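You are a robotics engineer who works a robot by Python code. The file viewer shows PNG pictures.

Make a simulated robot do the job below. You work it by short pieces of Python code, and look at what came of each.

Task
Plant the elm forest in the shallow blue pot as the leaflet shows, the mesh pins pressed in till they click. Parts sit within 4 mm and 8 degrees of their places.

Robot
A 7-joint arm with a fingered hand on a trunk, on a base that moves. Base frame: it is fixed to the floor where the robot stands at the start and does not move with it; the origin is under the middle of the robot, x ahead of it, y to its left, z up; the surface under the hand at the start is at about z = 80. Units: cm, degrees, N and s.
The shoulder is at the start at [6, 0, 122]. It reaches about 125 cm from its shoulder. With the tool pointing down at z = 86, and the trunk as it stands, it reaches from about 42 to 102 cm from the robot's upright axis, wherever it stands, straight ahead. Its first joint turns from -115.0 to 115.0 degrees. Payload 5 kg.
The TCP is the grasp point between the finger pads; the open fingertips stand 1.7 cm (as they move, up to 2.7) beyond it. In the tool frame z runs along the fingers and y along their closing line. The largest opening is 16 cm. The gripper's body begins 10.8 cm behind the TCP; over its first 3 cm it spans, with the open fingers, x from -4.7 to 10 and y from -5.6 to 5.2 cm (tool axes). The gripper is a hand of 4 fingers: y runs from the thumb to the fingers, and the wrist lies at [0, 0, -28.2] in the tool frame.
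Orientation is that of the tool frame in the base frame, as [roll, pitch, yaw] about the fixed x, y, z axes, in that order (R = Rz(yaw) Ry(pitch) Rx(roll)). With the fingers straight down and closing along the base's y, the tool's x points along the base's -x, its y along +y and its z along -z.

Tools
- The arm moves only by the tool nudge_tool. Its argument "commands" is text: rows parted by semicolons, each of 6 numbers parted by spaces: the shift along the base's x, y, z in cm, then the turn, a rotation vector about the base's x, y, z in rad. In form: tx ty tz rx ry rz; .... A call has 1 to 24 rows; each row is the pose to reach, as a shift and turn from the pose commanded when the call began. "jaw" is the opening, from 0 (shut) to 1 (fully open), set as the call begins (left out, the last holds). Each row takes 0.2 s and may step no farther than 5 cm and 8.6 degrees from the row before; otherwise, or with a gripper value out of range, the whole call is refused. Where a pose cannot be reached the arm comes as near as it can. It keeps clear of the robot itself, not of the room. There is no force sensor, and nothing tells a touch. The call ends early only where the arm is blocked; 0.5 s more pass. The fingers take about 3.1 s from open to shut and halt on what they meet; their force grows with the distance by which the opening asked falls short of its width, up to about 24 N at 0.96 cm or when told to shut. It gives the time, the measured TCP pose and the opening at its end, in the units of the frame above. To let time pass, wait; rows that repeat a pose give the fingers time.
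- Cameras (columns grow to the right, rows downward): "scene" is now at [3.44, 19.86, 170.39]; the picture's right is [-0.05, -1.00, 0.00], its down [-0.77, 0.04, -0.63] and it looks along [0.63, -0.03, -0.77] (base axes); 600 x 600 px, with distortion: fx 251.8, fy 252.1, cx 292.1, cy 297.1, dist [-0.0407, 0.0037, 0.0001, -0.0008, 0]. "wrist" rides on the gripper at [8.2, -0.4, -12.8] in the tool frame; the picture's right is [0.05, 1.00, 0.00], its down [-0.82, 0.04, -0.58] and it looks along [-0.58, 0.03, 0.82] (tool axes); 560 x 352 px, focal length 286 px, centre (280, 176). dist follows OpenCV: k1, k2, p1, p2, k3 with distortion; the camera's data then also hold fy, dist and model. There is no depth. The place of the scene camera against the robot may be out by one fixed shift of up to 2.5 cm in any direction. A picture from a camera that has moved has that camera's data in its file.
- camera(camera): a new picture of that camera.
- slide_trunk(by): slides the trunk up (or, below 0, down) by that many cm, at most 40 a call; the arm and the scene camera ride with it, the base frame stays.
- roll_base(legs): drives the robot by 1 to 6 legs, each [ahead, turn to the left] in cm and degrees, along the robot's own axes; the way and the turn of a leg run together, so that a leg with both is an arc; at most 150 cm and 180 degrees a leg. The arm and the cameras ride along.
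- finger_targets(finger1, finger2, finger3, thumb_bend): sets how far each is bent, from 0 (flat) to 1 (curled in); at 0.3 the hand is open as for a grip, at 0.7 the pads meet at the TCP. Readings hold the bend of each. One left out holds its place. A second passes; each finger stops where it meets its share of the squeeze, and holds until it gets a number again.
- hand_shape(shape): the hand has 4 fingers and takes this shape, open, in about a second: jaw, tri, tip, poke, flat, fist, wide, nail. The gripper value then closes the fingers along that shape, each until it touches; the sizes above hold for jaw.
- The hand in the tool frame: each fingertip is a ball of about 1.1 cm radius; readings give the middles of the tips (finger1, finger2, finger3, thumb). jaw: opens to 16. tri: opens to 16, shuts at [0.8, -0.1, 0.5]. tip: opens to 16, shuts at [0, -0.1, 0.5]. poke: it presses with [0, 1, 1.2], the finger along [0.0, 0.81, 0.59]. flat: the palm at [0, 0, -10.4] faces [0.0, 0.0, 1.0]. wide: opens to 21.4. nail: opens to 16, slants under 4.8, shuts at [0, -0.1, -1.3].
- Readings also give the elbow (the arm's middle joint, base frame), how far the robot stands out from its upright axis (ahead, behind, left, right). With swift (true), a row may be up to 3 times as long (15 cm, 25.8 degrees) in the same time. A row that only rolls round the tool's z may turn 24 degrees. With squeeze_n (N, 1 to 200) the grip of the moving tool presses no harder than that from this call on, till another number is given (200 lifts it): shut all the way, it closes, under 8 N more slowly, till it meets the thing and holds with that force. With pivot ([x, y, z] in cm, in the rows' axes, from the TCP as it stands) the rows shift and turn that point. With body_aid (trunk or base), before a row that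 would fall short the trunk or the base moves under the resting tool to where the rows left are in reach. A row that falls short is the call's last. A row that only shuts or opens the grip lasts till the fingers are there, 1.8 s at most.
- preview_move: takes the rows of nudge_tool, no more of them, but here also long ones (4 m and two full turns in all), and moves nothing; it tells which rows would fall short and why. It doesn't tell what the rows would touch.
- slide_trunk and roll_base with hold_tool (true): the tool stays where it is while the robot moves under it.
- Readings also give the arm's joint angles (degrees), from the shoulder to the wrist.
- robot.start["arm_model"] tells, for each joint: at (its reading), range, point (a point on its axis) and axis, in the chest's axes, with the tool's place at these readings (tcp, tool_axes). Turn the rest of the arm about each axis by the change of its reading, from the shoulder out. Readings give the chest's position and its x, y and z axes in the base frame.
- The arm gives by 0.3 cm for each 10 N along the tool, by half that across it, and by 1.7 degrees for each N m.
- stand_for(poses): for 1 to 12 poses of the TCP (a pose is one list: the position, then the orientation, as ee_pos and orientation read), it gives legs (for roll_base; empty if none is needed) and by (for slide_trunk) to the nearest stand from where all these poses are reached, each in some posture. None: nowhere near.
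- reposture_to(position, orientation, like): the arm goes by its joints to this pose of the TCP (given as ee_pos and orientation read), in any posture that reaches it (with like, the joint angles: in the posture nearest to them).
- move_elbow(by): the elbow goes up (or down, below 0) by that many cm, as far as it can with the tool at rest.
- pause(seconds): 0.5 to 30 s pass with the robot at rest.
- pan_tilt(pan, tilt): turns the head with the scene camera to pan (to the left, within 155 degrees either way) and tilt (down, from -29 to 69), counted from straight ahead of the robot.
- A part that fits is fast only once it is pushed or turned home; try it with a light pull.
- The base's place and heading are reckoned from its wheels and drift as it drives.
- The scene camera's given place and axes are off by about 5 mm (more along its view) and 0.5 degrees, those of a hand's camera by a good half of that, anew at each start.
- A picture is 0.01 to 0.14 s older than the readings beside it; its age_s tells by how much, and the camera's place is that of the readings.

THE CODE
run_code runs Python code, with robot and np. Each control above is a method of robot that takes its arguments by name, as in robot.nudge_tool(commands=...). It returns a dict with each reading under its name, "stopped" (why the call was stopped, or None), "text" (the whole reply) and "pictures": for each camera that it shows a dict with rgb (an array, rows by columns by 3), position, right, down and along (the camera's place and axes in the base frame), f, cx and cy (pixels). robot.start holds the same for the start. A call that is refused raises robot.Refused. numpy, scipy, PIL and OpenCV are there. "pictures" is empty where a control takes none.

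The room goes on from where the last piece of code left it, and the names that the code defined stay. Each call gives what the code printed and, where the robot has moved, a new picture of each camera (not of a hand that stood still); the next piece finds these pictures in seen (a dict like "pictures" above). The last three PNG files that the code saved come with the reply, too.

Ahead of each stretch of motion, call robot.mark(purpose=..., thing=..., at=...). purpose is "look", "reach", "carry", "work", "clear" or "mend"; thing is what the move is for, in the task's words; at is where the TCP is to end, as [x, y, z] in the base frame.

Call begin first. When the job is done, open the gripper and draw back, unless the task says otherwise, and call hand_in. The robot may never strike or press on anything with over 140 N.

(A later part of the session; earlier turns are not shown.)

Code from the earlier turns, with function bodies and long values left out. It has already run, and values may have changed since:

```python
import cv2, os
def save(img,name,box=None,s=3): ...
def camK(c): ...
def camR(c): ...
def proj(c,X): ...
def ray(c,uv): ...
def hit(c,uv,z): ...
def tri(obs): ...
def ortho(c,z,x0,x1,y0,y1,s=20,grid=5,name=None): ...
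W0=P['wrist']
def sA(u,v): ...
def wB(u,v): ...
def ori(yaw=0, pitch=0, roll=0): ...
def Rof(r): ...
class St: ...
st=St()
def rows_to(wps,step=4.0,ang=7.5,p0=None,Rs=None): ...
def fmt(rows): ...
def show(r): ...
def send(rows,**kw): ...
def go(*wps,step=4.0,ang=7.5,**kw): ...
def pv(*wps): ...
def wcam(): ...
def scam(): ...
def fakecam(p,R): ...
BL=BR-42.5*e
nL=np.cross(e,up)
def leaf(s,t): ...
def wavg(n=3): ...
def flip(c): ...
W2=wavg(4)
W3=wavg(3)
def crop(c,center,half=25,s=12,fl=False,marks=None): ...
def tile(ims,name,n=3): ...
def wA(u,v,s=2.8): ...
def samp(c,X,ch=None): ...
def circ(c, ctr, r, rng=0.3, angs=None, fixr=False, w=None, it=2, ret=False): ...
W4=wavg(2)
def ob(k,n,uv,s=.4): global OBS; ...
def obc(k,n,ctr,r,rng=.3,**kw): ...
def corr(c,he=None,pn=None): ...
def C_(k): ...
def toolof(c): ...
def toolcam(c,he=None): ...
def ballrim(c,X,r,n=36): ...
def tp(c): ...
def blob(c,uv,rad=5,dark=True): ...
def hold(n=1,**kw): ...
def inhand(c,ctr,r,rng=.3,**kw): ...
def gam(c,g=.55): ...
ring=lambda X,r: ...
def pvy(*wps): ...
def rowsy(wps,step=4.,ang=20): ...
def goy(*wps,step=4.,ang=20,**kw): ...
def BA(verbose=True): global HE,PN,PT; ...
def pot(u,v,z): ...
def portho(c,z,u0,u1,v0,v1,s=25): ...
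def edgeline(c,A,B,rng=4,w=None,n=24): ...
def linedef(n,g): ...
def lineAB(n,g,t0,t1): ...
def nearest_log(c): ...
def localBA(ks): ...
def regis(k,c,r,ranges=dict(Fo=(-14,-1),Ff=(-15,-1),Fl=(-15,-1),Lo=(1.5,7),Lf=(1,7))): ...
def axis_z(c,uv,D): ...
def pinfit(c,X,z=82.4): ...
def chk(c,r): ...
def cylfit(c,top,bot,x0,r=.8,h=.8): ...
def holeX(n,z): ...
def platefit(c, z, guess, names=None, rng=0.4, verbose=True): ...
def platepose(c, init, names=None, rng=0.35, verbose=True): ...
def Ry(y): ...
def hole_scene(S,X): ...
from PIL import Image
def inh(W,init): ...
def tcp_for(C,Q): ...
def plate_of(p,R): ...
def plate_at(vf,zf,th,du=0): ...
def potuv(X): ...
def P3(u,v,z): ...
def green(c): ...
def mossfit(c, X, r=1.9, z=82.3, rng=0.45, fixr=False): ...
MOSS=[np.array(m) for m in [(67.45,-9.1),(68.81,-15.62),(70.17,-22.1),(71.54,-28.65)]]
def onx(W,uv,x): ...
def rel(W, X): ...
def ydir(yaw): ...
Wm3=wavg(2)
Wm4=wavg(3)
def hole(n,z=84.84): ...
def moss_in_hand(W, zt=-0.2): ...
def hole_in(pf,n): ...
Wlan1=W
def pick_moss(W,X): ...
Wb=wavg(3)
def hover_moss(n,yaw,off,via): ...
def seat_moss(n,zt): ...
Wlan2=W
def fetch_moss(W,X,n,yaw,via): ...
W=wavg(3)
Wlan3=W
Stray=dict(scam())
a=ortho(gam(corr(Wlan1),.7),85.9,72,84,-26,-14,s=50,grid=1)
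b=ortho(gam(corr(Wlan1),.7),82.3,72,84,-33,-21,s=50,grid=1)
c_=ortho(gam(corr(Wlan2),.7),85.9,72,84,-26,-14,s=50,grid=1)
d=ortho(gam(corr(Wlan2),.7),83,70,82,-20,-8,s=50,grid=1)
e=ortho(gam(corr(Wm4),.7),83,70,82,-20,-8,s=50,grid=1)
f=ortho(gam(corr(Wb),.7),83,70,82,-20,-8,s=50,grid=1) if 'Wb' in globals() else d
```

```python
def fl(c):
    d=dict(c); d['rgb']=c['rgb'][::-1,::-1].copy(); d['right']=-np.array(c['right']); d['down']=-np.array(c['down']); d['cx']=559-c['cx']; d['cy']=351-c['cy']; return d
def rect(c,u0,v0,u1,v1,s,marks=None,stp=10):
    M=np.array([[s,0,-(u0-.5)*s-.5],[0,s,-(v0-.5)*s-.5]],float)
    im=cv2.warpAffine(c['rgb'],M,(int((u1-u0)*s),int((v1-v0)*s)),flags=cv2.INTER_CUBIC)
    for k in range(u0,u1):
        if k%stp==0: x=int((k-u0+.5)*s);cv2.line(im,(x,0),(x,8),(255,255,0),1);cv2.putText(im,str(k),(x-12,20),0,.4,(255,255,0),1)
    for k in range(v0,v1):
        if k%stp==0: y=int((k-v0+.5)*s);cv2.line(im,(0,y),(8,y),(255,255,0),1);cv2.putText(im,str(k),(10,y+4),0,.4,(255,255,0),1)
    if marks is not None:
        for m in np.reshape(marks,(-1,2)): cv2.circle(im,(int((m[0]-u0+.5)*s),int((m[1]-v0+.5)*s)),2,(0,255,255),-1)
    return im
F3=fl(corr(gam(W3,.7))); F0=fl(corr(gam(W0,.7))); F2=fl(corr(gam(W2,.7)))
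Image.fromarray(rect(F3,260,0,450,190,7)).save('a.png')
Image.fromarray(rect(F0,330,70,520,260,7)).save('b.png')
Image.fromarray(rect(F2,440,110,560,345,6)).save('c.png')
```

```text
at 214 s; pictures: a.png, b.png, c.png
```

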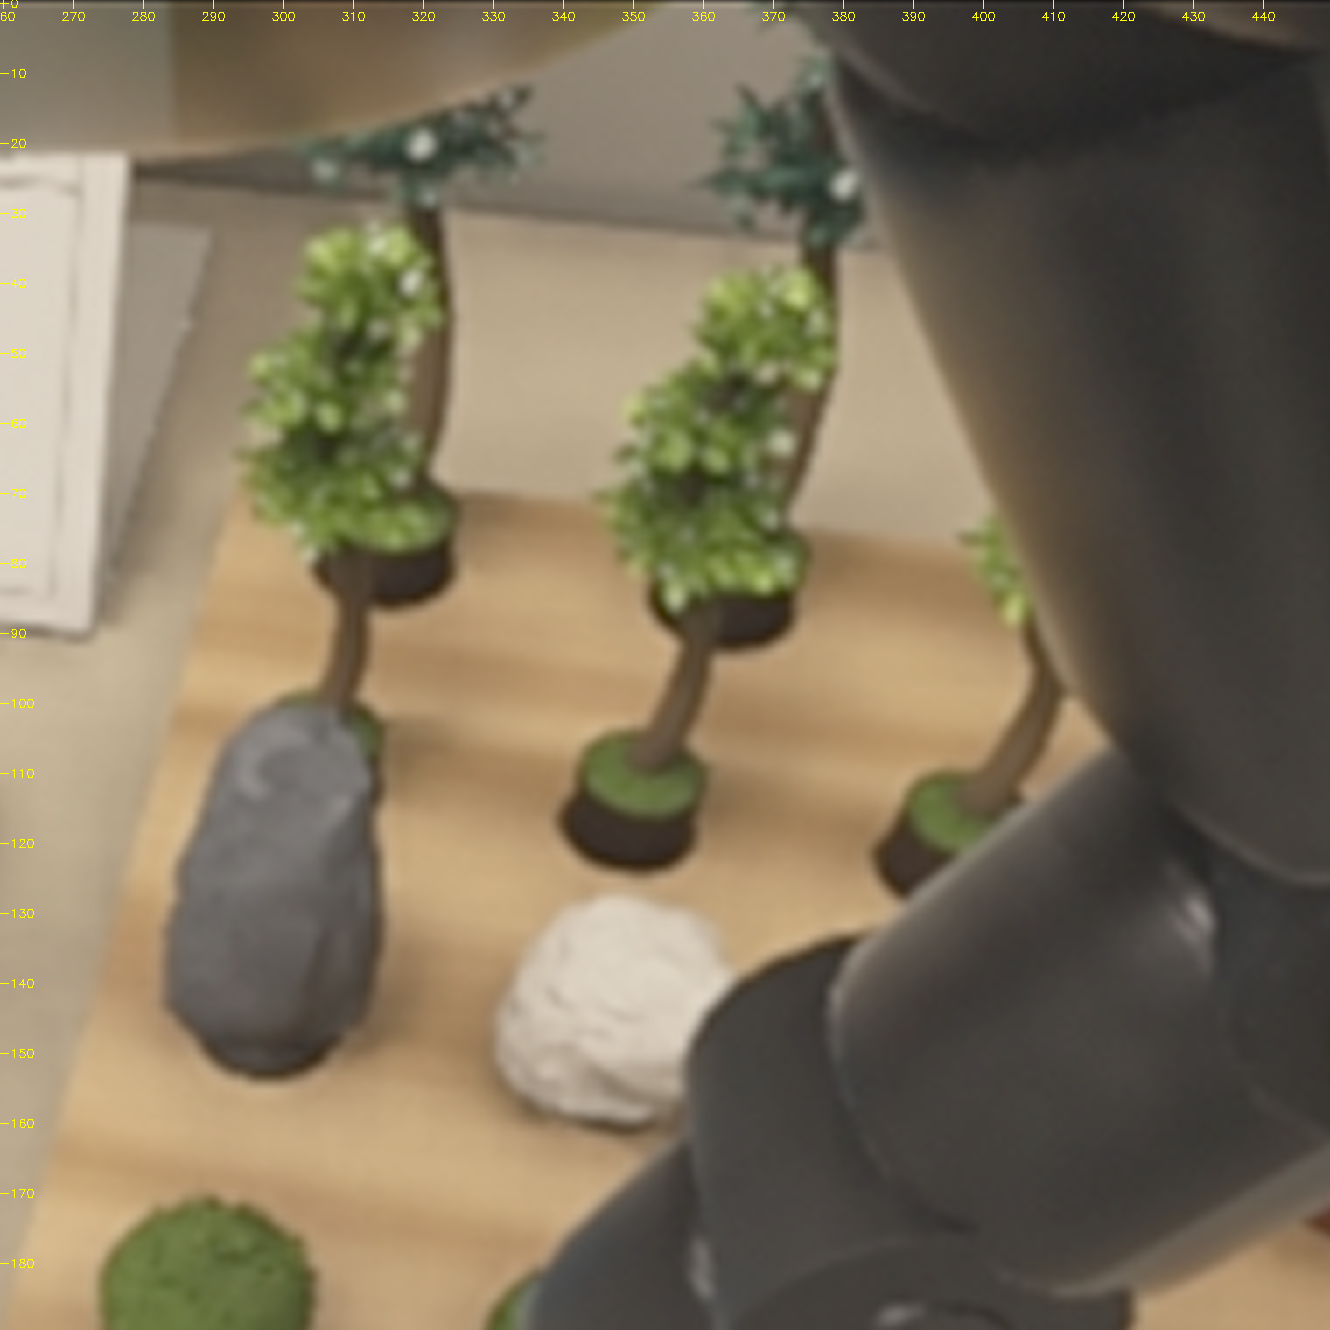

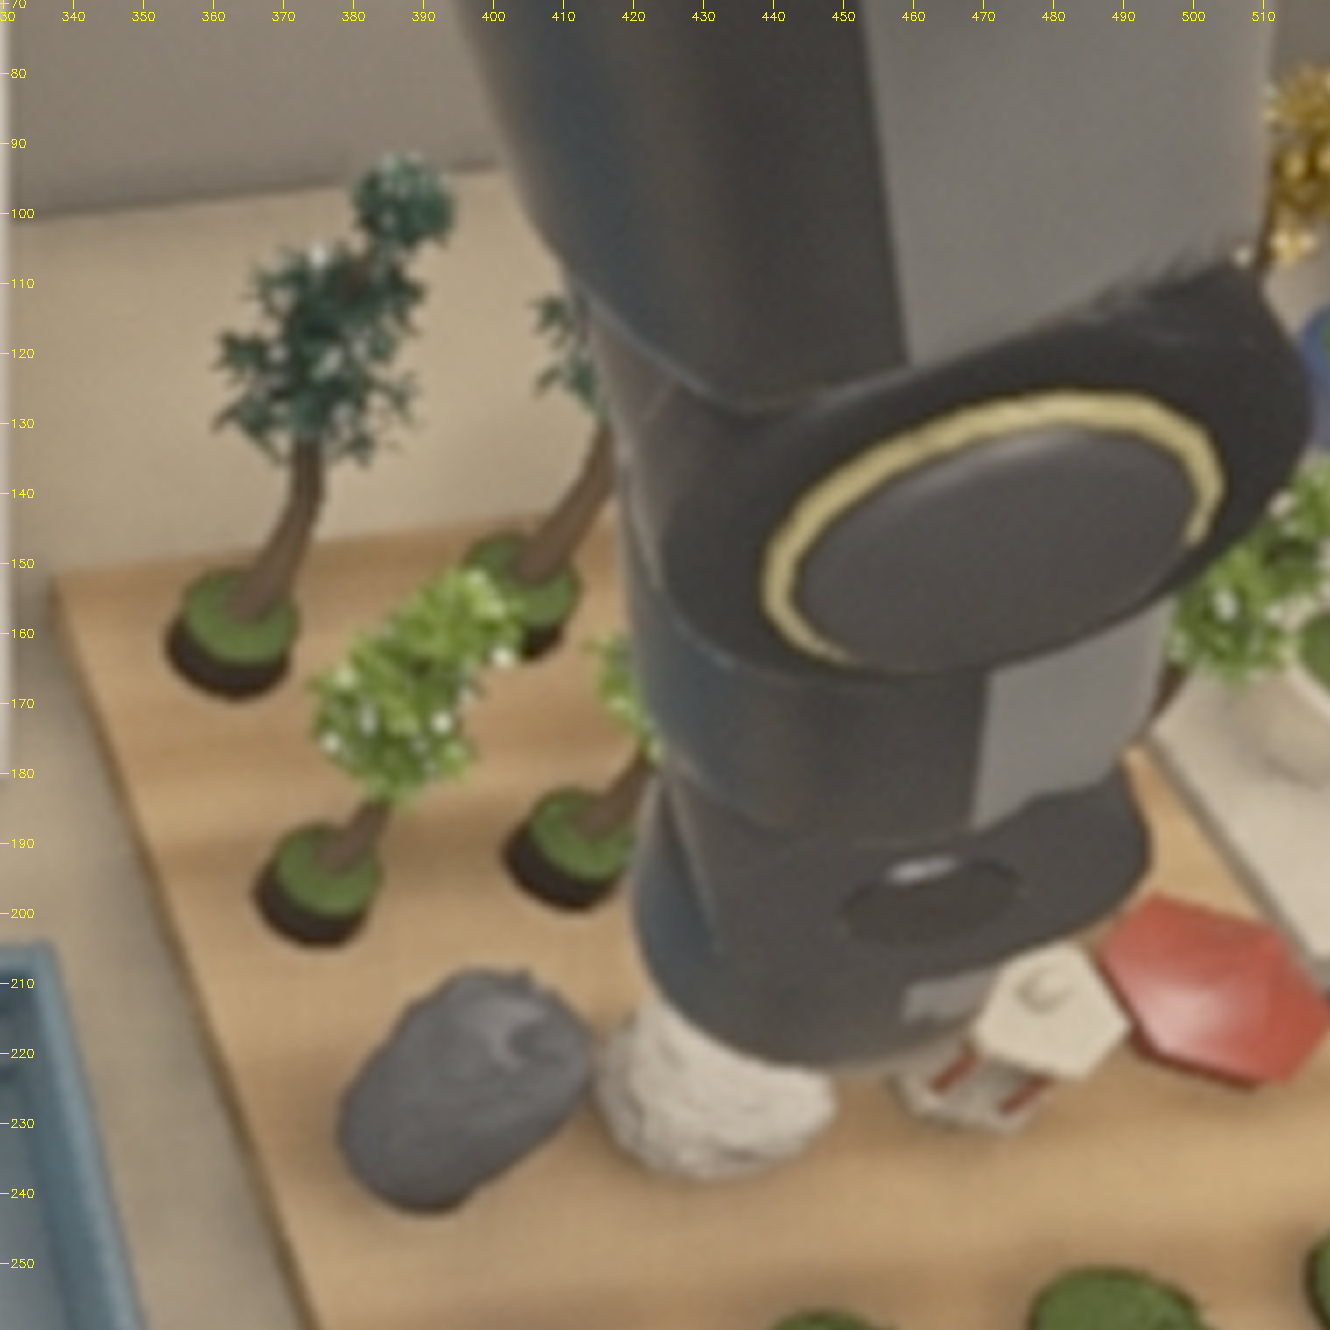

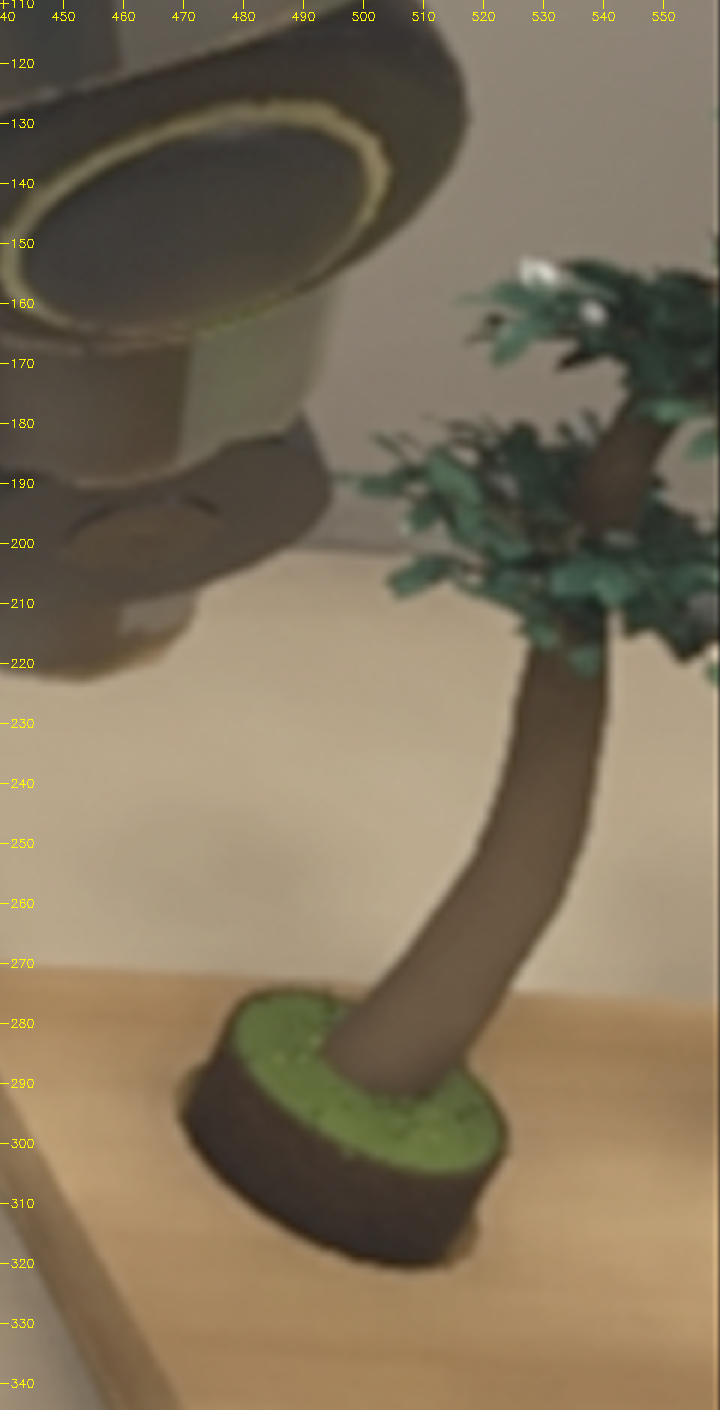

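```python
def T(*obs):
    A=np.zeros((3,3));b=np.zeros(3)
    for c,uv in obs:
        d=np.ravel(ray(c,np.array(uv,float))); d/=np.linalg.norm(d); P=np.eye(3)-np.outer(d,d); A+=P; b+=P@c['position']
    X=np.linalg.solve(A,b); return X.round(2),[np.round(np.ravel(proj(c,X))-uv,1).tolist() for c,uv in obs]
print('S top',T((F3,(312.5,39)),(F0,(395,158))))
print('S low',T((F3,(307,68)),(F0,(386,173))))
print('S2 plugtop',T((F3,(351.5,110)),(F0,(412.5,188.5))))
print('M plugtop',T((F2,(501,290)),(F0,(364,157.5))))
print('M trunk up',T((F2,(534,222)),(F0,(373.5,135)),(F3,(320.5,30))))
print('M low',T((F2,(538,198)),(F0,(374,125)),(F3,(320,18))))
print('grey top',T((F3,(302,107)),(F0,(402,216))))
for nm,c,uv in (('S1',F0,(376.5,193.5)),('S2',F3,(351.5,110)),('S3',F3,(397.5,115.5)),('M1',F0,(364,157.5)),('M2',F0,(404.5,152.5))):
    print(nm,[np.ravel(hit(c,np.array(uv,float),z)).round(2) for z in (82.9,83.2)])
Image.fromarray(rect(gam(Stray,.8),322,228,402,308,14,stp=5)).save('a.png')
```

```text
S top (array([81.21, -6.3 , 92.99]), [[-0.4, 0.4], [0.3, -0.4]])
S low (array([81.11, -6.07, 89.21]), [[0.4, -0.4], [-0.2, 0.4]])
S2 plugtop (array([ 82.56, -12.84,  83.13]), [[-0.2, 0.1], [0.1, -0.1]])
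M plugtop (array([89.45, -5.32, 82.76]), [[0.3, 0.3], [-0.1, -0.2]])
M trunk up (array([88.96, -5.05, 89.95]), [[3.8, 1.9], [-0.3, -2.1], [-1.2, 1.6]])
M low (array([89.38, -4.75, 91.62]), [[2.0, 2.5], [-0.2, -1.1], [-0.4, -0.1]])
grey top (array([74.47, -7.68, 88.26]), [[-1.1, 1.1], [0.7, -1.1]])
S1 [array([81.34, -6.45, 82.9 ]), array([81.15, -6.34, 83.2 ])]
S2 [array([ 82.87, -12.83,  82.9 ]), array([ 82.51, -12.85,  83.2 ])]
S3 [array([ 84.31, -19.22,  82.9 ]), array([ 83.93, -19.18,  83.2 ])]
M1 [array([89.3 , -5.28, 82.9 ]), array([89.05, -5.18, 83.2 ])]
M2 [array([ 90.92, -13.23,  82.9 ]), array([ 90.66, -13.07,  83.2 ])]
at 214 s; pictures: a.png
```

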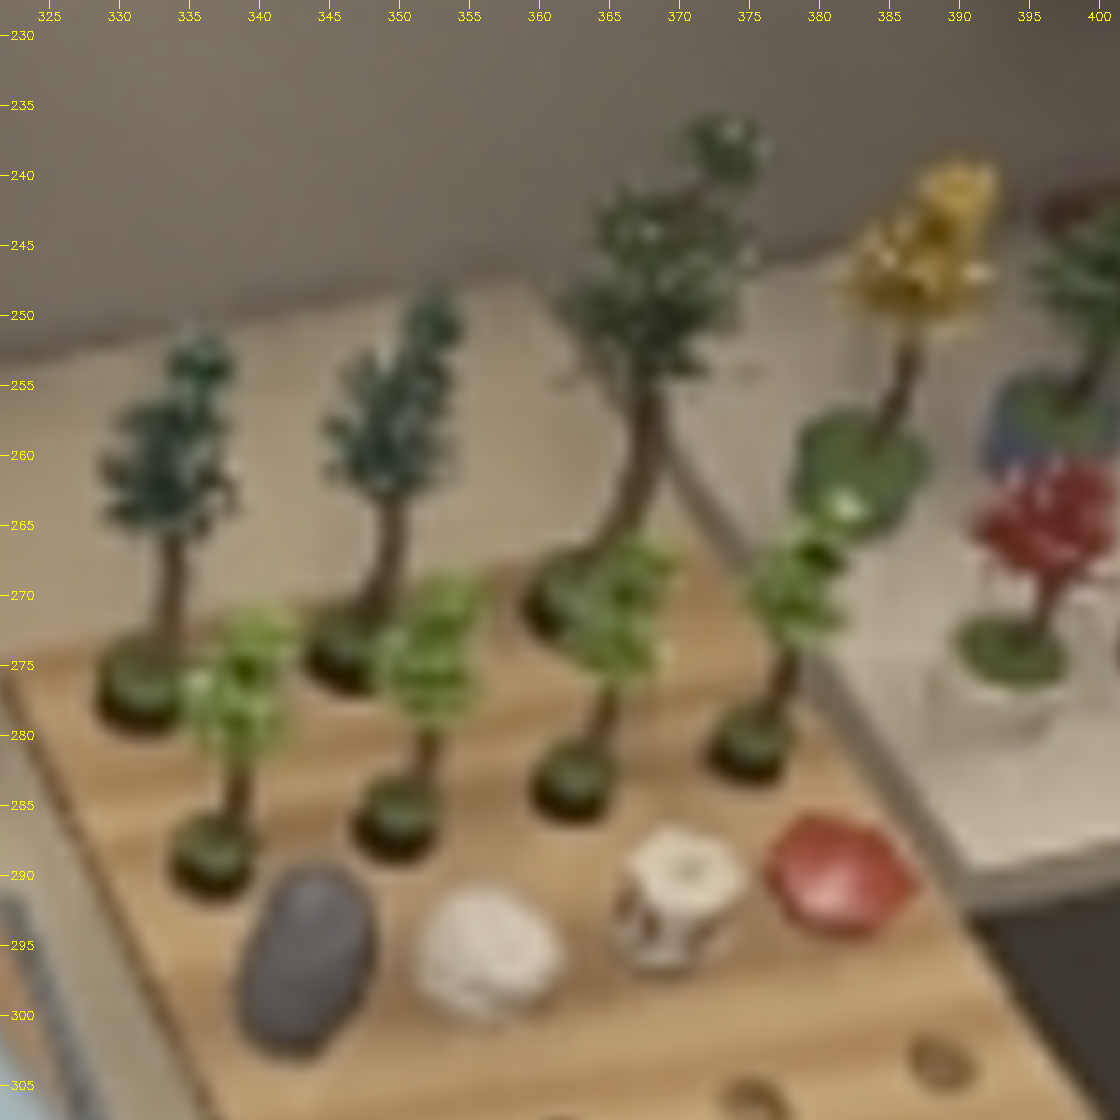

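```python
ims=[]
for nm in ['W0','W3','W4','W5','W6','W7','W8','W67']:
    w=globals()[nm]; im=gam(w,.6)['rgb'].copy(); cv2.putText(im,nm,(5,20),0,.7,(255,255,0),2); ims.append(im)
Image.fromarray(np.vstack([np.hstack(ims[i:i+2]) for i in range(0,8,2)])).resize((1568,1971),Image.LANCZOS).save('a.png')
for p,R,r in st.log[:14]: print(r['time'],r['shape'],r['finger_gap'],r['bend'],r['fingertips'])
```

```text
3.0 nail 15.98 [0.02, 0.3, 0.02, 0.3] [[3.04, 12.22, -1.31], [0.02, 9.04, 0.62], [-3.02, 12.3, -1.28], [0.09, -9.25, 0.41]]
4.7 nail 15.98 [0.02, 0.3, 0.02, 0.3] [[3.04, 12.22, -1.31], [0.02, 9.04, 0.62], [-3.02, 12.3, -1.28], [0.09, -9.25, 0.41]]
7.2 nail 6.46 [0.04, 0.58, 0.04, 0.5] [[3.04, 12.02, -1.03], [0.02, 3.62, -0.03], [-2.99, 12.02, -1.19], [-0.01, -4.32, 0.0]]
9.4 tip 10.38 [0.03, 0.47, 0.03, 0.42] [[2.95, 12.1, -1.22], [-0.01, 5.71, 0.61], [-2.97, 12.15, -1.2], [-0.08, -6.72, 0.4]]
11.1 tip 6.77 [0.01, 0.54, 0.01, 0.53] [[2.95, 12.47, -1.48], [-0.05, 4.43, 0.55], [-3.0, 12.51, -1.51], [-0.04, -4.66, 0.38]]
11.8 tip 6.78 [0.01, 0.54, 0.01, 0.53] [[2.95, 12.47, -1.48], [0.06, 4.4, 0.47], [-3.0, 12.51, -1.51], [-0.04, -4.66, 0.38]]
12.5 tip 6.1 [0.01, 0.54, 0.01, 0.55] [[2.95, 12.47, -1.48], [-0.02, 4.18, 0.63], [-3.0, 12.51, -1.51], [0.01, -4.25, 0.39]]
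14.0 tip 4.78 [0.07, 0.58, 0.07, 0.59] [[3.06, 11.82, -0.94], [0.02, 3.5, 0.5], [-2.98, 11.84, -0.91], [0.06, -3.42, 0.4]]
15.5 tip 2.78 [0.02, 0.63, 0.02, 0.63] [[3.01, 12.41, -1.54], [0.04, 2.43, 0.59], [-3.0, 12.51, -1.52], [-0.03, -2.56, 0.33]]
19.3 nail 6.57 [0.02, 0.56, 0.02, 0.5] [[3.01, 12.41, -1.54], [-0.01, 4.11, -0.09], [-3.0, 12.51, -1.52], [-0.04, -4.84, 0.26]]
20.4 nail 5.18 [0.04, 0.61, 0.04, 0.46] [[3.01, 12.13, -1.06], [-0.1, 3.53, -0.93], [-2.98, 12.19, -1.11], [0.08, -3.82, -0.96]]
21.7 nail 5.14 [0.06, 0.6, 0.07, 0.43] [[3.01, 11.77, -0.88], [0.04, 3.74, -0.87], [-3.07, 11.55, -0.8], [0.04, -3.81, -1.17]]
23.0 nail 4.66 [0.15, 0.64, 0.14, 0.46] [[3.02, 10.68, -0.11], [0.04, 3.18, -1.26], [-3.0, 11.09, -0.39], [0.01, -3.58, -1.33]]
24.1 nail 4.6 [0.17, 0.63, 0.21, 0.46] [[3.03, 10.56, 0.09], [0.0, 3.31, -1.19], [-3.09, 10.15, 0.21], [0.01, -3.58, -1.33]]
at 214 s; pictures: a.png
```

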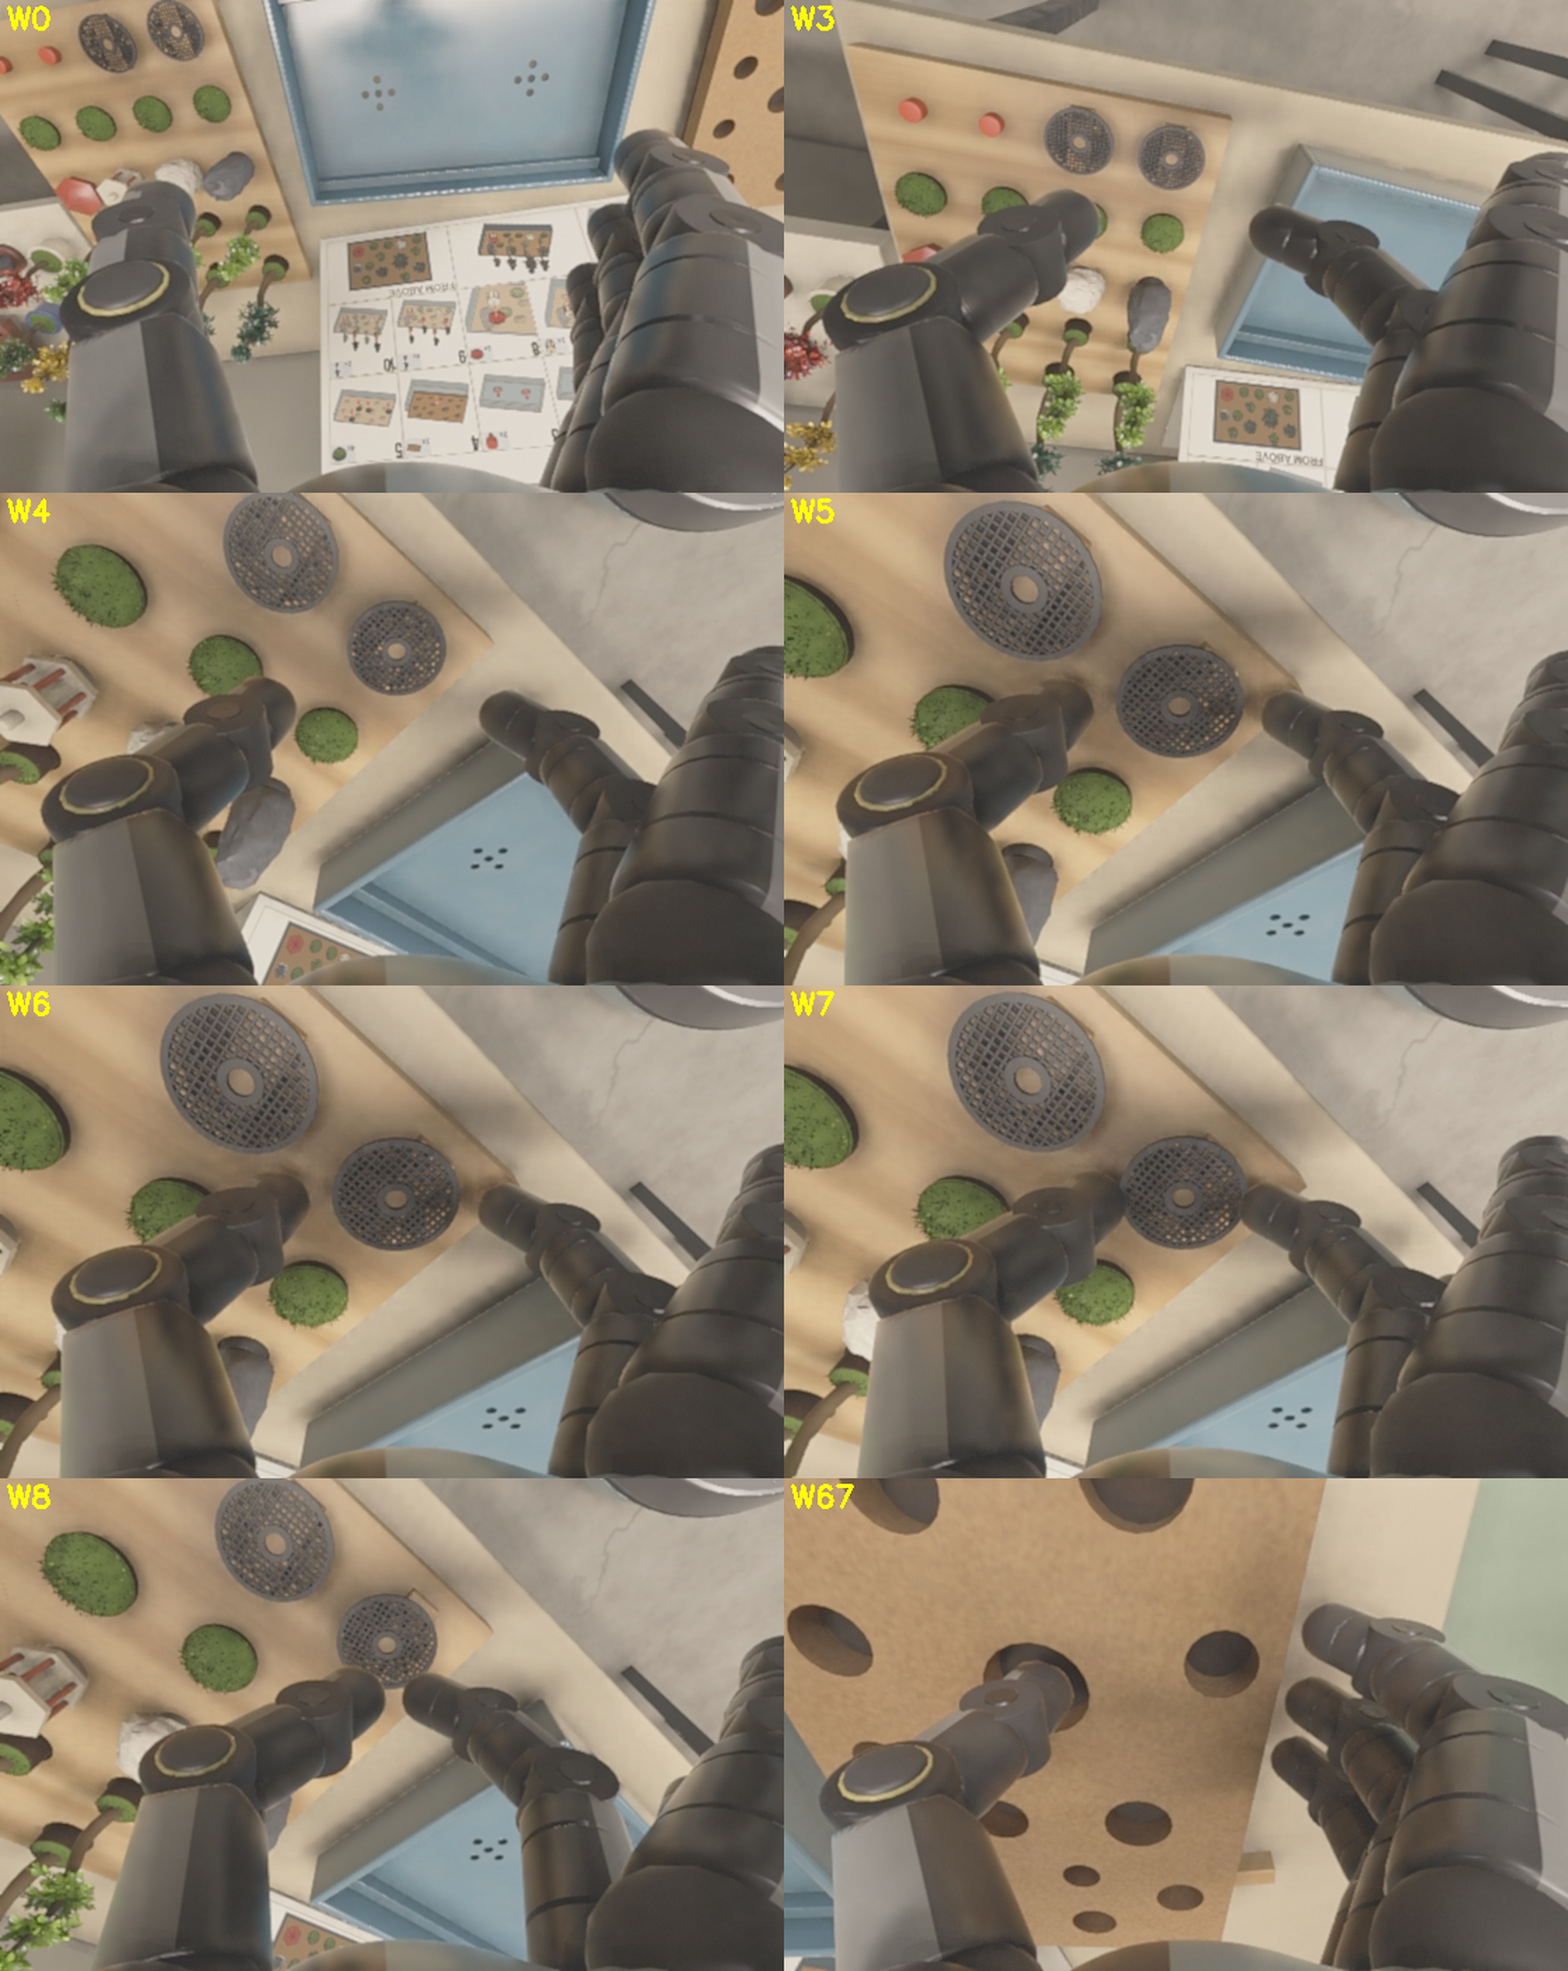

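```python
for nm,uv,x in [('16 th d',(90,155),1.3),('16 th m',(85.7,204),1.6),('16 f1 d',(488,111),4.1),('16 f1 m',(525,156),4.3),
 ('6.8 th d',(163,157),1.3),('6.8 th m',(75.7,206),1.6),('6.8 f2 d',(406,163.6),1.1),('6.8 f2 m',(460,219),1.3),
 ('2.8 th d',(223,157),1.3),('2.8 th m',(140,196),1.6),('2.8 f2 d',(349,156),1.1),('2.8 f2 m',(412,208.6),1.3),
 ('2.8 th m edge',(101,210),0),('2.8 th m edge2',(183,200),0),('2.8 th base',(130,345),1.6),('2.8 f2 base',(405,345),1.3)]:
    print(nm,onx(W0,uv,x).round(2))
print(robot.start['text'][:1500])
```

```text
16 th d [[ 1.3  -8.88 -2.05]]
16 th m [[ 1.6  -6.96 -5.7 ]]
16 f1 d [[ 4.1   8.63 -1.58]]
16 f1 m [[ 4.3   7.18 -5.75]]
6.8 th d [[ 1.3  -5.6  -1.95]]
6.8 th m [[ 1.6  -7.24 -5.82]]
6.8 f2 d [[ 1.1   6.09 -1.29]]
6.8 f2 m [[ 1.3  6.6 -5.4]]
2.8 th d [[ 1.3  -2.87 -1.73]]
2.8 th m [[ 1.6  -5.31 -5.15]]
2.8 f2 d [[ 1.1   3.34 -0.8 ]]
2.8 f2 m [[ 1.3   4.96 -4.92]]
2.8 th m edge [[ 0.   -7.66 -4.27]]
2.8 th m edge2 [[ 0.   -4.46 -3.43]]
2.8 th base [[  1.6   -3.48 -10.26]]
2.8 f2 base [[ 1.3   2.89 -9.96]]
time: 0.0
ee_pos: [62.98, 9.87, 112.15]
orientation: [180.0, 0.0, 179.9]
finger_gap: 15.98
shape: jaw
bend: [0.3, 0.3, 0.3, 0.3]
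fingertips: [[2.98, 9.05, 0.73], [-0.11, 9.0, 0.67], [-2.93, 9.03, 0.71], [0.0, -9.19, 0.37]]
joint angles: [4.6, 20.1, 17.3, 112.3, -7.9, 48.7, -73.1]
elbow: [27.03, -0.15, 167.68]
trunk travel left (down, up): [-57.5, 41.5]
robot x, y, heading: [-0.12, -0.26, 0.1]
stands out: [69.4, 31.0, 35.0, 35.0]
chest position: [0.03, 0.09, 121.89]
chest axes: [[1.0, 0.0, -0.0001], [0.0, 1.0, -0.0001], [0.0001, 0.0001, 1.0]]
head pan, tilt: [-2.9, 50.7]
at 214 s; pictures: none, as the robot has not moved
```

```python
def seg(a,b,ra,rb,n=5): return [np.r_[np.array(a)*(1-t)+np.array(b)*t,ra*(1-t)+rb*t] for t in np.linspace(0,1,n)]
def hand(g,shape='tip',idle=12.4):
    I=lambda v:np.interp(g,[0,2.8,6.8,16],v)
    if shape=='nail':
        th=[(0,-g/2-1.3,-1.35),(0,-g/2-3.3,-2.2),(0,-min(7.4,g/2+5.3),-6.1),(0,-3.5,-11)]; f2=[(0,g/2+1.1,-1.25),(0,g/2+3.1,-2.1),(0,min(6.6,g/2+4.5),-5.6),(0,3.2,-11)]
    else:
        th=[(0,-g/2-1.3,.4),(0,I([-1.3,-2.9,-5.6,-8.9]),-2),(0,I([-3.7,-5.3,-7.2,-7]),I([-5.1,-5.2,-5.8,-5.7])),(0,-3.5,-11)]
        f2=[(0,g/2+1.1,.6),(0,I([1.4,3.3,6,8.6]),-1.5),(0,I([3.6,5,6.6,7.2]),-5.3),(0,3.2,-11)]
    out={}
    ch=lambda P,r:seg(P[0],P[1],r[0],r[1],3)+seg(P[1],P[2],r[1],r[2],4)+seg(P[2],P[3],r[2],r[3],5)
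    out['thumb']=ch(th,[1.3,1.4,1.75,2]); out['f2']=ch(f2,[1.1,1.2,1.4,1.5]); out['idle']=[]
    for x in (3,-3):
        if shape=='jaw': out['idle']+=ch([(x,p[1],p[2]) for p in f2],[1.1,1.2,1.4,1.5])
        else:
            for y,z in ((12.4,-1.5),(9.5,.45)): out['idle']+=seg((x,y,z),(x,7.4,-6),1.1,1.4,6)+seg((x,7.4,-6),(x,3.2,-11),1.4,1.5,4)
    out['body']=[np.r_[x,y,z,2.2] for x in (-2.7,0,2.7) for y in (-3.4,0,3.1) for z in (-12.6,-16)]+seg((0,0,-18),(0,0,-28),4.5,4.5,4)
    out['cam']=seg((8.2,-.4,-12.8),(4,0,-16),2.2,1.5,3)
    return {k:np.array(v) for k,v in out.items()}
def tree(b,kind,dz=0):
    T_={'S':[(89.2,1.9),(91.1,1.6),(92.9,1.3)],'M':[(91.6,2.7),(94.4,2.1),(97,1.4)],'L':[(94.5,3.6),(98.3,2.8),(102,1.7)]}[kind]
    return np.array([np.r_[b[:2],z+dz,r] for z,r in T_]+seg((*b[:2],82+dz),(*b[:2],T_[0][0]+dz),1.3,1.,6))
TR={'s1':np.array([81.2,-6.35]),'s2':np.array([82.6,-12.85]),'s3':np.array([84.05,-19.3]),'s4':np.array([85.45,-25.8]),'m1':np.array([89.3,-5.3]),'m2':np.array([90.9,-13.1]),'l':np.array([92.8,-21.7])}
SC={k:tree(b,k[0].upper()) for k,b in TR.items()}
SC['grey']=np.array(seg((74.2,-7.7,83.5),(74.4,-7.7,86.7),2.1,1.7,3)); SC['white']=np.array([[75.6,-14.15,82.9,2.3]])
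SC['lant']=np.array(seg((77,-20.6,82.5),(77,-20.6,84.2),2.1,2.1,2)); SC['roof']=np.array([[78.5,-27.1,81.2,2.7]])
for n in ('mA','mB','mC','mD'): SC[n]=np.array([np.r_[hole(n,84.3),2.1]])
SC['red']=np.array([[86,-40.5,90,3.2]])
def clear(p,R,g,shape='tip',skip=(),top=3):
    res=[]
    for k,H in hand(g,shape).items():
        X=p+R.apply(H[:,:3])
        for n,O in SC.items():
            if n in skip: continue
            d=np.linalg.norm(X[:,None]-O[None,:,:3],axis=2)-H[:,3][:,None]-O[None,:,3]; res.append((round(float(d.min()),1),k,n))
        res.append((round(float((((X-BL)@nL-H[:,3])[X[:,1]>-1].min() if (X[:,1]>-1).any() else 99)),1),k,'leaflet'))
    return sorted(res)[:top]
for yaw in (-180,-195,-210,-227):
    print(yaw,'grey pick',clear(np.array([74.3,-7.7,86.]),ori(yaw),5.5,skip=('grey',)))
    print(yaw,'white pick',clear(np.array([75.6,-14.15,83.9]),ori(yaw),5.8,skip=('grey','white')))
    print(yaw,'white place',clear(hole('wr',87.1),ori(yaw-4.4),5.5,skip=('grey','white')))
# outlines of the stones at several heights
ims=[]
for w,z in ((Wm4,85.5),(Wlan3,85.5),(Wm3,85.5),(W4,85.5)): ims.append(ortho(gam(corr(w),.6),z,70,79,-12.5,-3.5,s=50,grid=1))
ims2=[ortho(gam(corr(w),.7),83.3,71,80,-18.5,-9.5,s=50,grid=1) for w in (Wlan2,Wlan3,Wm4,W3)]
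Image.fromarray(np.vstack([np.hstack(ims),np.hstack(ims2)])).save('a.png')
```

```text
-180 grey pick [(0.2, 'idle', 'lant'), (0.4, 'f2', 'white'), (1.0, 'idle', 'white')]
-180 white pick [(-1.1, 'f2', 'lant'), (-0.1, 'idle', 'lant'), (0.3, 'idle', 'roof')]
-180 white place [(-0.2, 'f2', 'mC'), (0.1, 'idle', 'mD'), (0.5, 'thumb', 'mB')]
-195 grey pick [(0.8, 'idle', 'lant'), (1.0, 'f2', 'white'), (1.1, 'idle', 'white')]
-195 white pick [(-0.0, 'f2', 'lant'), (-0.0, 'idle', 'lant'), (0.4, 'thumb', 's1')]
-195 white place [(0.0, 'idle', 'mD'), (0.3, 'f2', 'mC'), (1.3, 'thumb', 'mB')]
-210 grey pick [(1.7, 'f2', 'white'), (1.9, 'thumb', 's1'), (2.0, 'idle', 'white')]
-210 white pick [(-0.6, 'thumb', 's1'), (0.7, 'cam', 's3'), (1.1, 'idle', 'lant')]
-210 white place [(1.0, 'f2', 'mC'), (1.8, 'idle', 'mD'), (2.2, 'thumb', 'mB')]
-227 grey pick [(0.4, 'thumb', 's1'), (2.7, 'f2', 'white'), (2.8, 'body', 's1')]
-227 white pick [(-0.3, 'thumb', 's1'), (0.3, 'thumb', 's2'), (1.1, 'body', 's2')]
-227 white place [(2.0, 'f2', 'mC'), (3.3, 'thumb', 'mB'), (3.7, 'idle', 'mC')]
at 214 s; pictures: a.png
```

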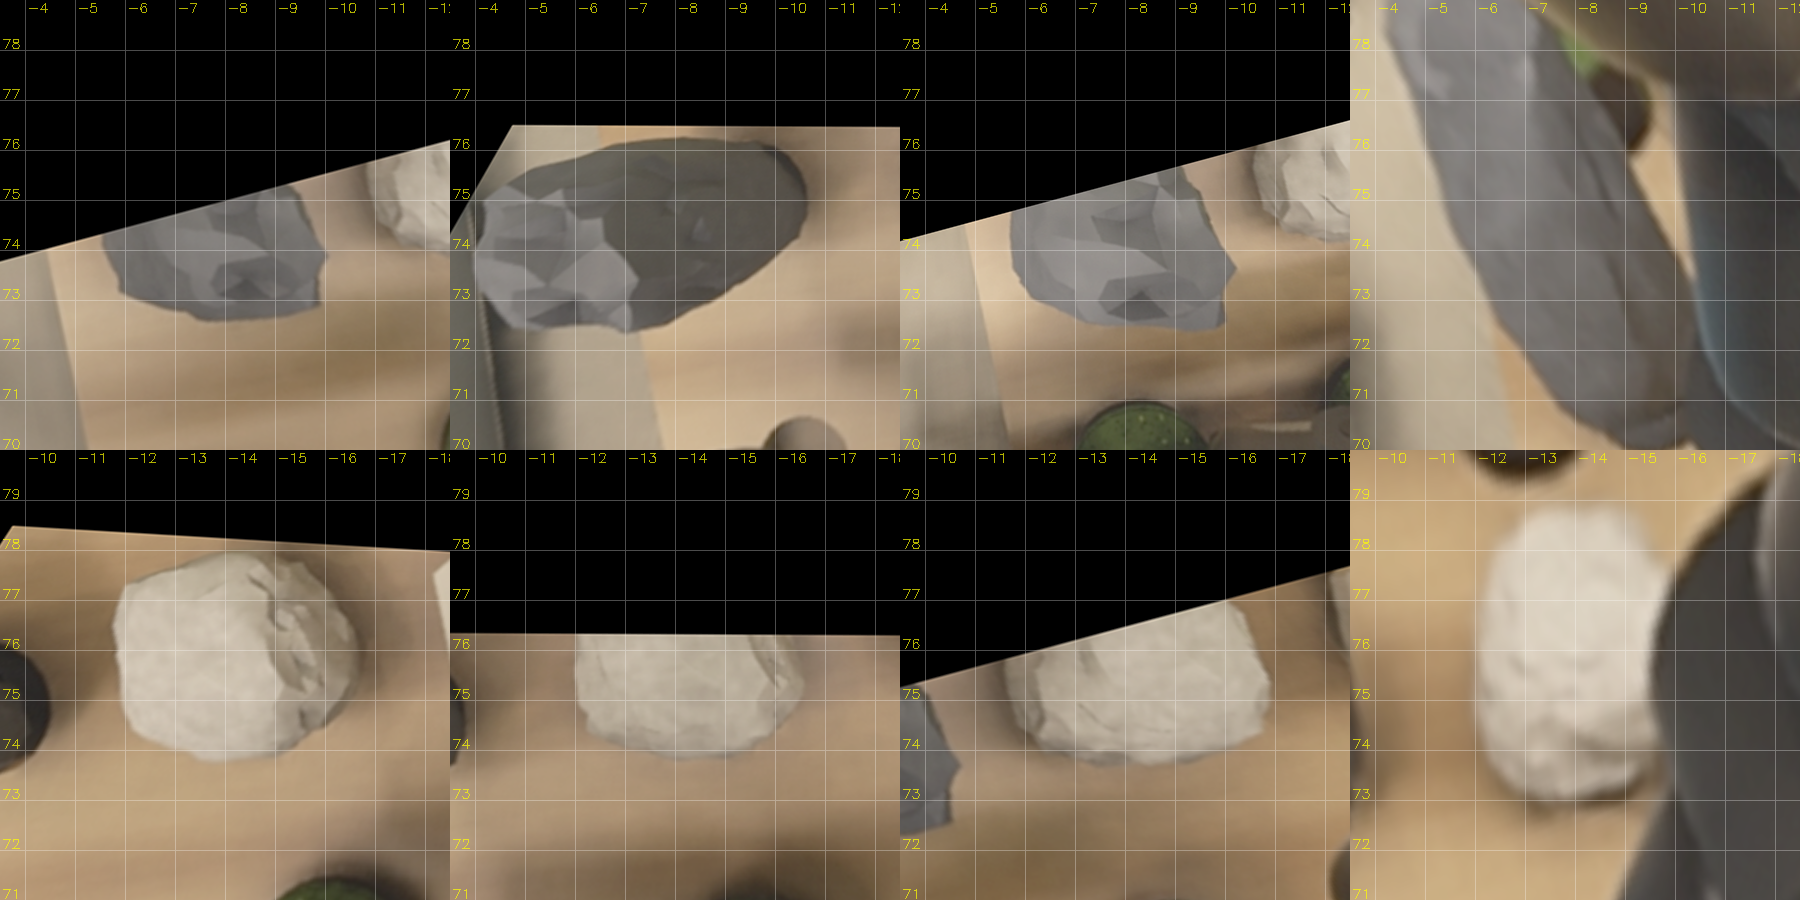

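```python
def lowest(p,R,g,shape='tip'):
    H=hand(g,shape); X=np.vstack([H['idle']]); return round(float(((p+R.apply(X[:,:3]))[:,2]-X[:,3]).min()),1)
res=[]
for yaw in range(-260,-170,5):
    for pit in (0,-8,-15,-22):
        R=ori(yaw,pit); p=np.array([75.6,-14.15,83.35])-R.apply([0,-.1,.5])
        a=min([clear(p+[0,0,dz],R,5.6,skip=('grey','white'),top=1)[0] for dz in (0,1.5,3,5)])
        R2=ori(yaw-4.4,pit); p2=hole('wr',86.55)-R2.apply([0,-.1,.5])
        b=clear(p2,R2,5.4,skip=('grey','white'),top=1)[0]
        res.append((min(a[0],b[0]),yaw,pit,a,b,lowest(p,R,5.6)))
for x in sorted(res,reverse=True)[:12]: print(x)
```

```text
(0.8, -210, -22, (0.8, 'thumb', 's1'), (1.0, 'f2', 'mC'), 81.2)
(0.7, -205, -15, (0.8, 'thumb', 's1'), (0.7, 'f2', 'mC'), 81.5)
(0.7, -205, -22, (1.0, 'f2', 'lant'), (0.7, 'f2', 'mC'), 81.2)
(0.4, -200, -8, (0.5, 'f2', 'lant'), (0.4, 'f2', 'mC'), 81.9)
(0.4, -200, -15, (0.6, 'f2', 'lant'), (0.4, 'f2', 'mC'), 81.5)
(0.4, -200, -22, (0.7, 'f2', 'lant'), (0.4, 'f2', 'mC'), 81.2)
(0.3, -205, -8, (0.3, 'thumb', 's1'), (0.7, 'f2', 'mC'), 81.9)
(0.3, -210, -15, (0.3, 'thumb', 's1'), (1.0, 'f2', 'mC'), 81.5)
(0.3, -215, -22, (0.3, 'thumb', 's1'), (1.3, 'f2', 'mC'), 81.2)
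(0.2, -195, -15, (0.2, 'f2', 'lant'), (0.2, 'f2', 'mC'), 81.5)
(0.2, -195, -22, (0.3, 'f2', 'lant'), (0.2, 'f2', 'mC'), 81.2)
(0.1, -195, -8, (0.1, 'f2', 'lant'), (0.2, 'f2', 'mC'), 81.9)
at 214 s; pictures: none, as the robot has not moved
```

```python
robot.mark(purpose='clear',thing='moss',at=[56.5,25,89.5])
r=hold(1,jaw=4.6/16,squeeze_n=200); assert r['finger_gap']>3.9
r=goy((st.p+[0,0,2.5],st.yaw,1.3),(np.array([56.8,25.,90]),-223,3),ang=8)
G0=np.array([74.3,-7.7]); 
robot.mark(purpose='reach',thing='grey stone',at=[*G0,85.8])
robot.hand_shape(shape='tip')
r=goy((np.array([70,-1.5,92.5]),-213,4),(np.r_[G0+.1*ydir(-210)[:2],91.],-210,2.5),ang=8,jaw=5.5/16); print(r['fingertips'])
W=wavg(3); Wg1=W; save(W['rgb'],'w.png',None,2)
S=scam(); save(S['rgb'],'s.png',(240,275,350,365),10)
```

```text
t 215.9 pos [55.39, 27.78, 85.24] err [ 0.12 -0.02  0.01] rot err [ 0.  -0.1  0. ] gap 4.82 bend [0.02, 0.63, 0.04, 0.46] stopped None
t 217.2 pos [57.03, 25.03, 90.03] err [0.23 0.03 0.03] rot err [ 0.2 -0.4  0. ] gap 4.83 bend [0.03, 0.63, 0.02, 0.46] stopped None
t 221.0 pos [74.2, -7.84, 91.0] err [-0.05 -0.05  0.  ] rot err [ 0.2 -0.1 -0.3] gap 5.7 bend [0.06, 0.56, 0.02, 0.55] stopped None
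[[3.11, 11.78, -0.91], [0.02, 3.8, 0.61], [-2.93, 12.27, -1.39], [-0.05, -4.12, 0.33]]
at 221 s; pictures: scene, wrist, w.png, s.png
```

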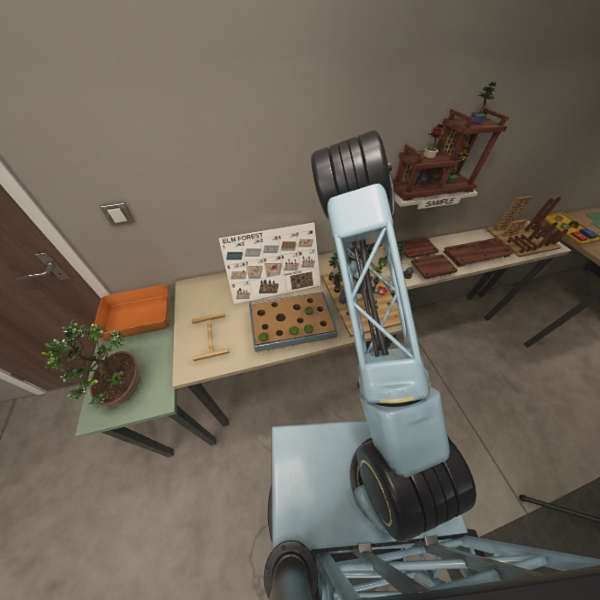

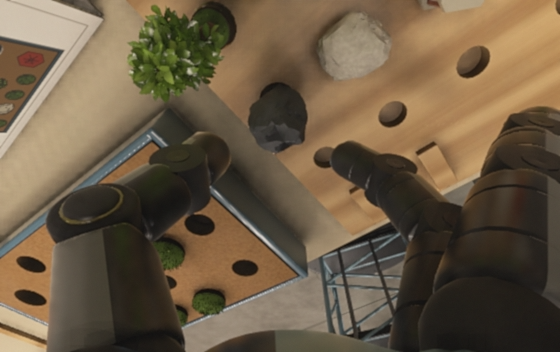

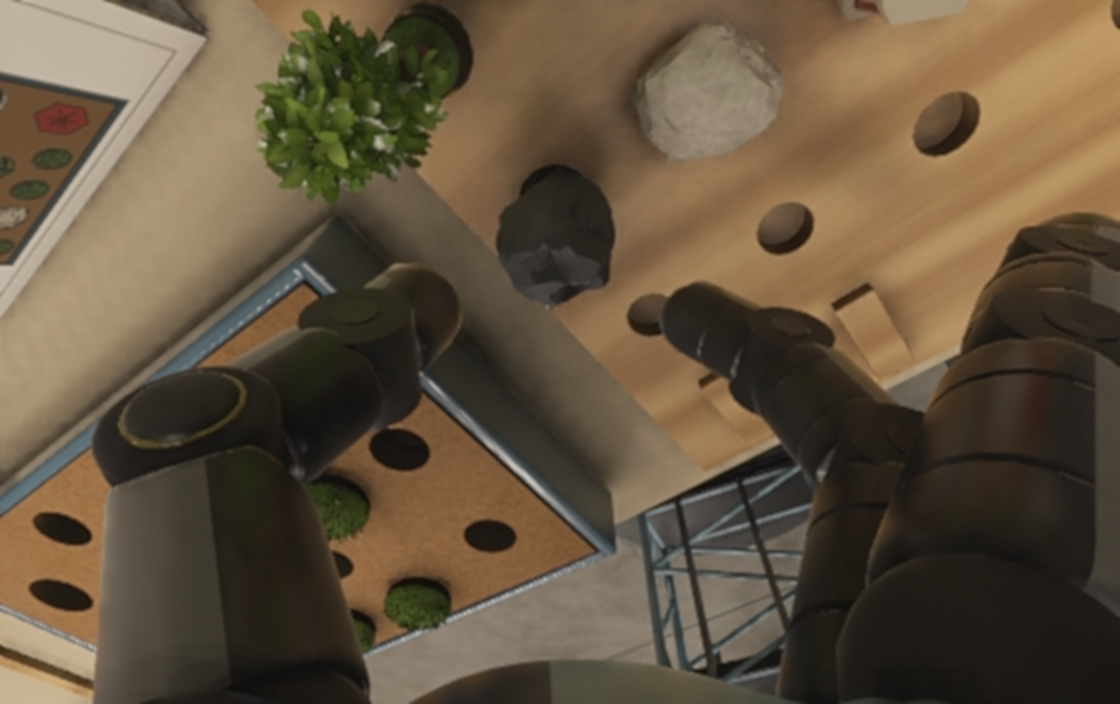

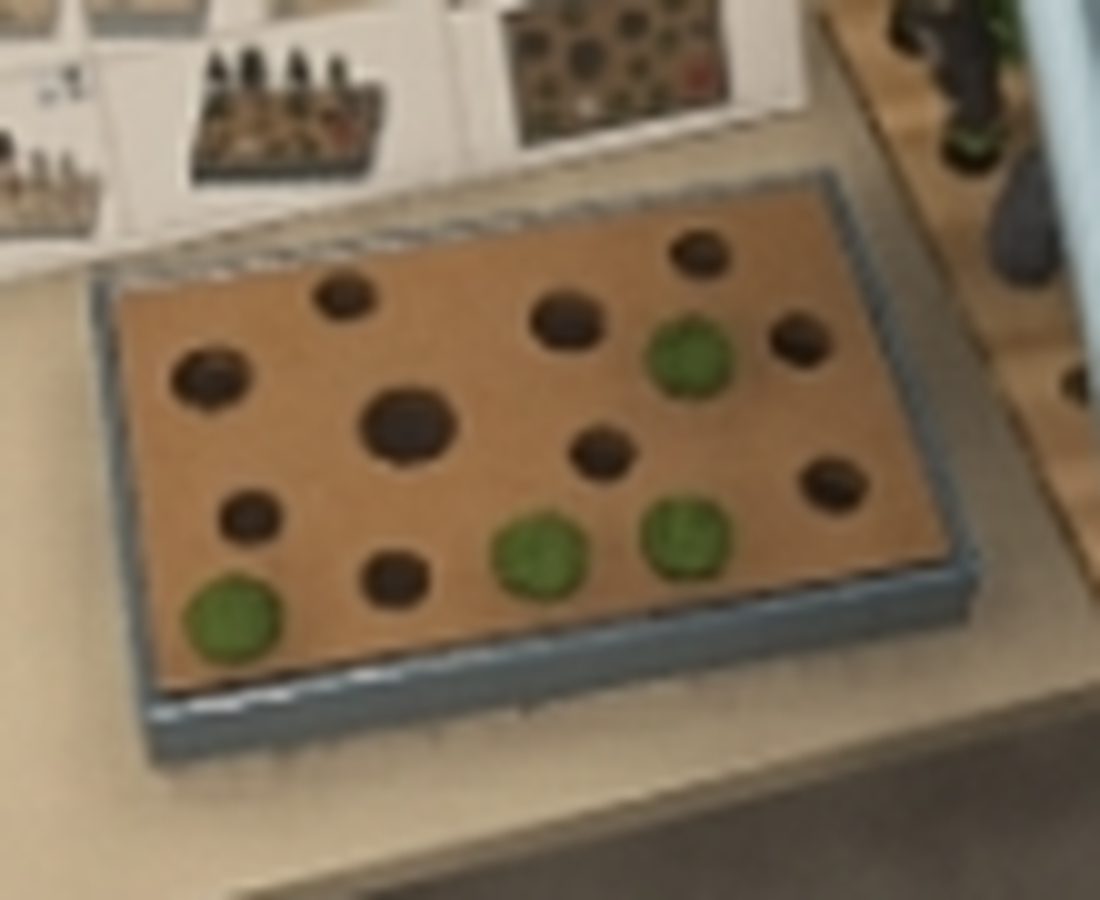

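```python
def tortho(W,z,half=4,s=60,g=.55,marks=None,ctr=None):
    # level view at height z around the tool's axis; picture right = tool y, up = tool x
    p,R=toolof(W); c=gam(corr(W),g); ya=R.apply([0,1,0]); ya[2]=0; ya/=np.linalg.norm(ya); xa=np.cross(ya,[0,0,-1.])
    k=(np.arange(int(2*half*s))+.5)/s-half; Y,X=np.meshgrid(k,-k); o=np.r_[p[:2] if ctr is None else ctr[:2],z]
    uv=proj(c,o+X[...,None]*xa+Y[...,None]*ya).astype(np.float32); im=cv2.remap(c['rgb'],uv[...,0],uv[...,1],cv2.INTER_CUBIC); ov=im.copy()
    for i in range(-int(half),int(half)+1):
        q=int((i+half)*s); col=(255,255,0) if i==0 else (255,255,255); cv2.line(ov,(q,0),(q,im.shape[0]),col,1); cv2.line(ov,(0,q),(im.shape[0],q),col,1)
    im=cv2.addWeighted(im,.7,ov,.3,0); cv2.putText(im,'z %.1f'%z,(5,18),0,.6,(255,255,0),1); return im
Image.fromarray(np.hstack([tortho(W,z) for z in (81.65,84.0,85.3,86.5)])).save('a.png')
Image.fromarray(rect(gam(W,.7),120,0,250,110,11)).save('b.png')
print(toolof(W)[0])
```

```text
[74.1   -7.855 91.029]
at 221 s; pictures: a.png, b.png
```

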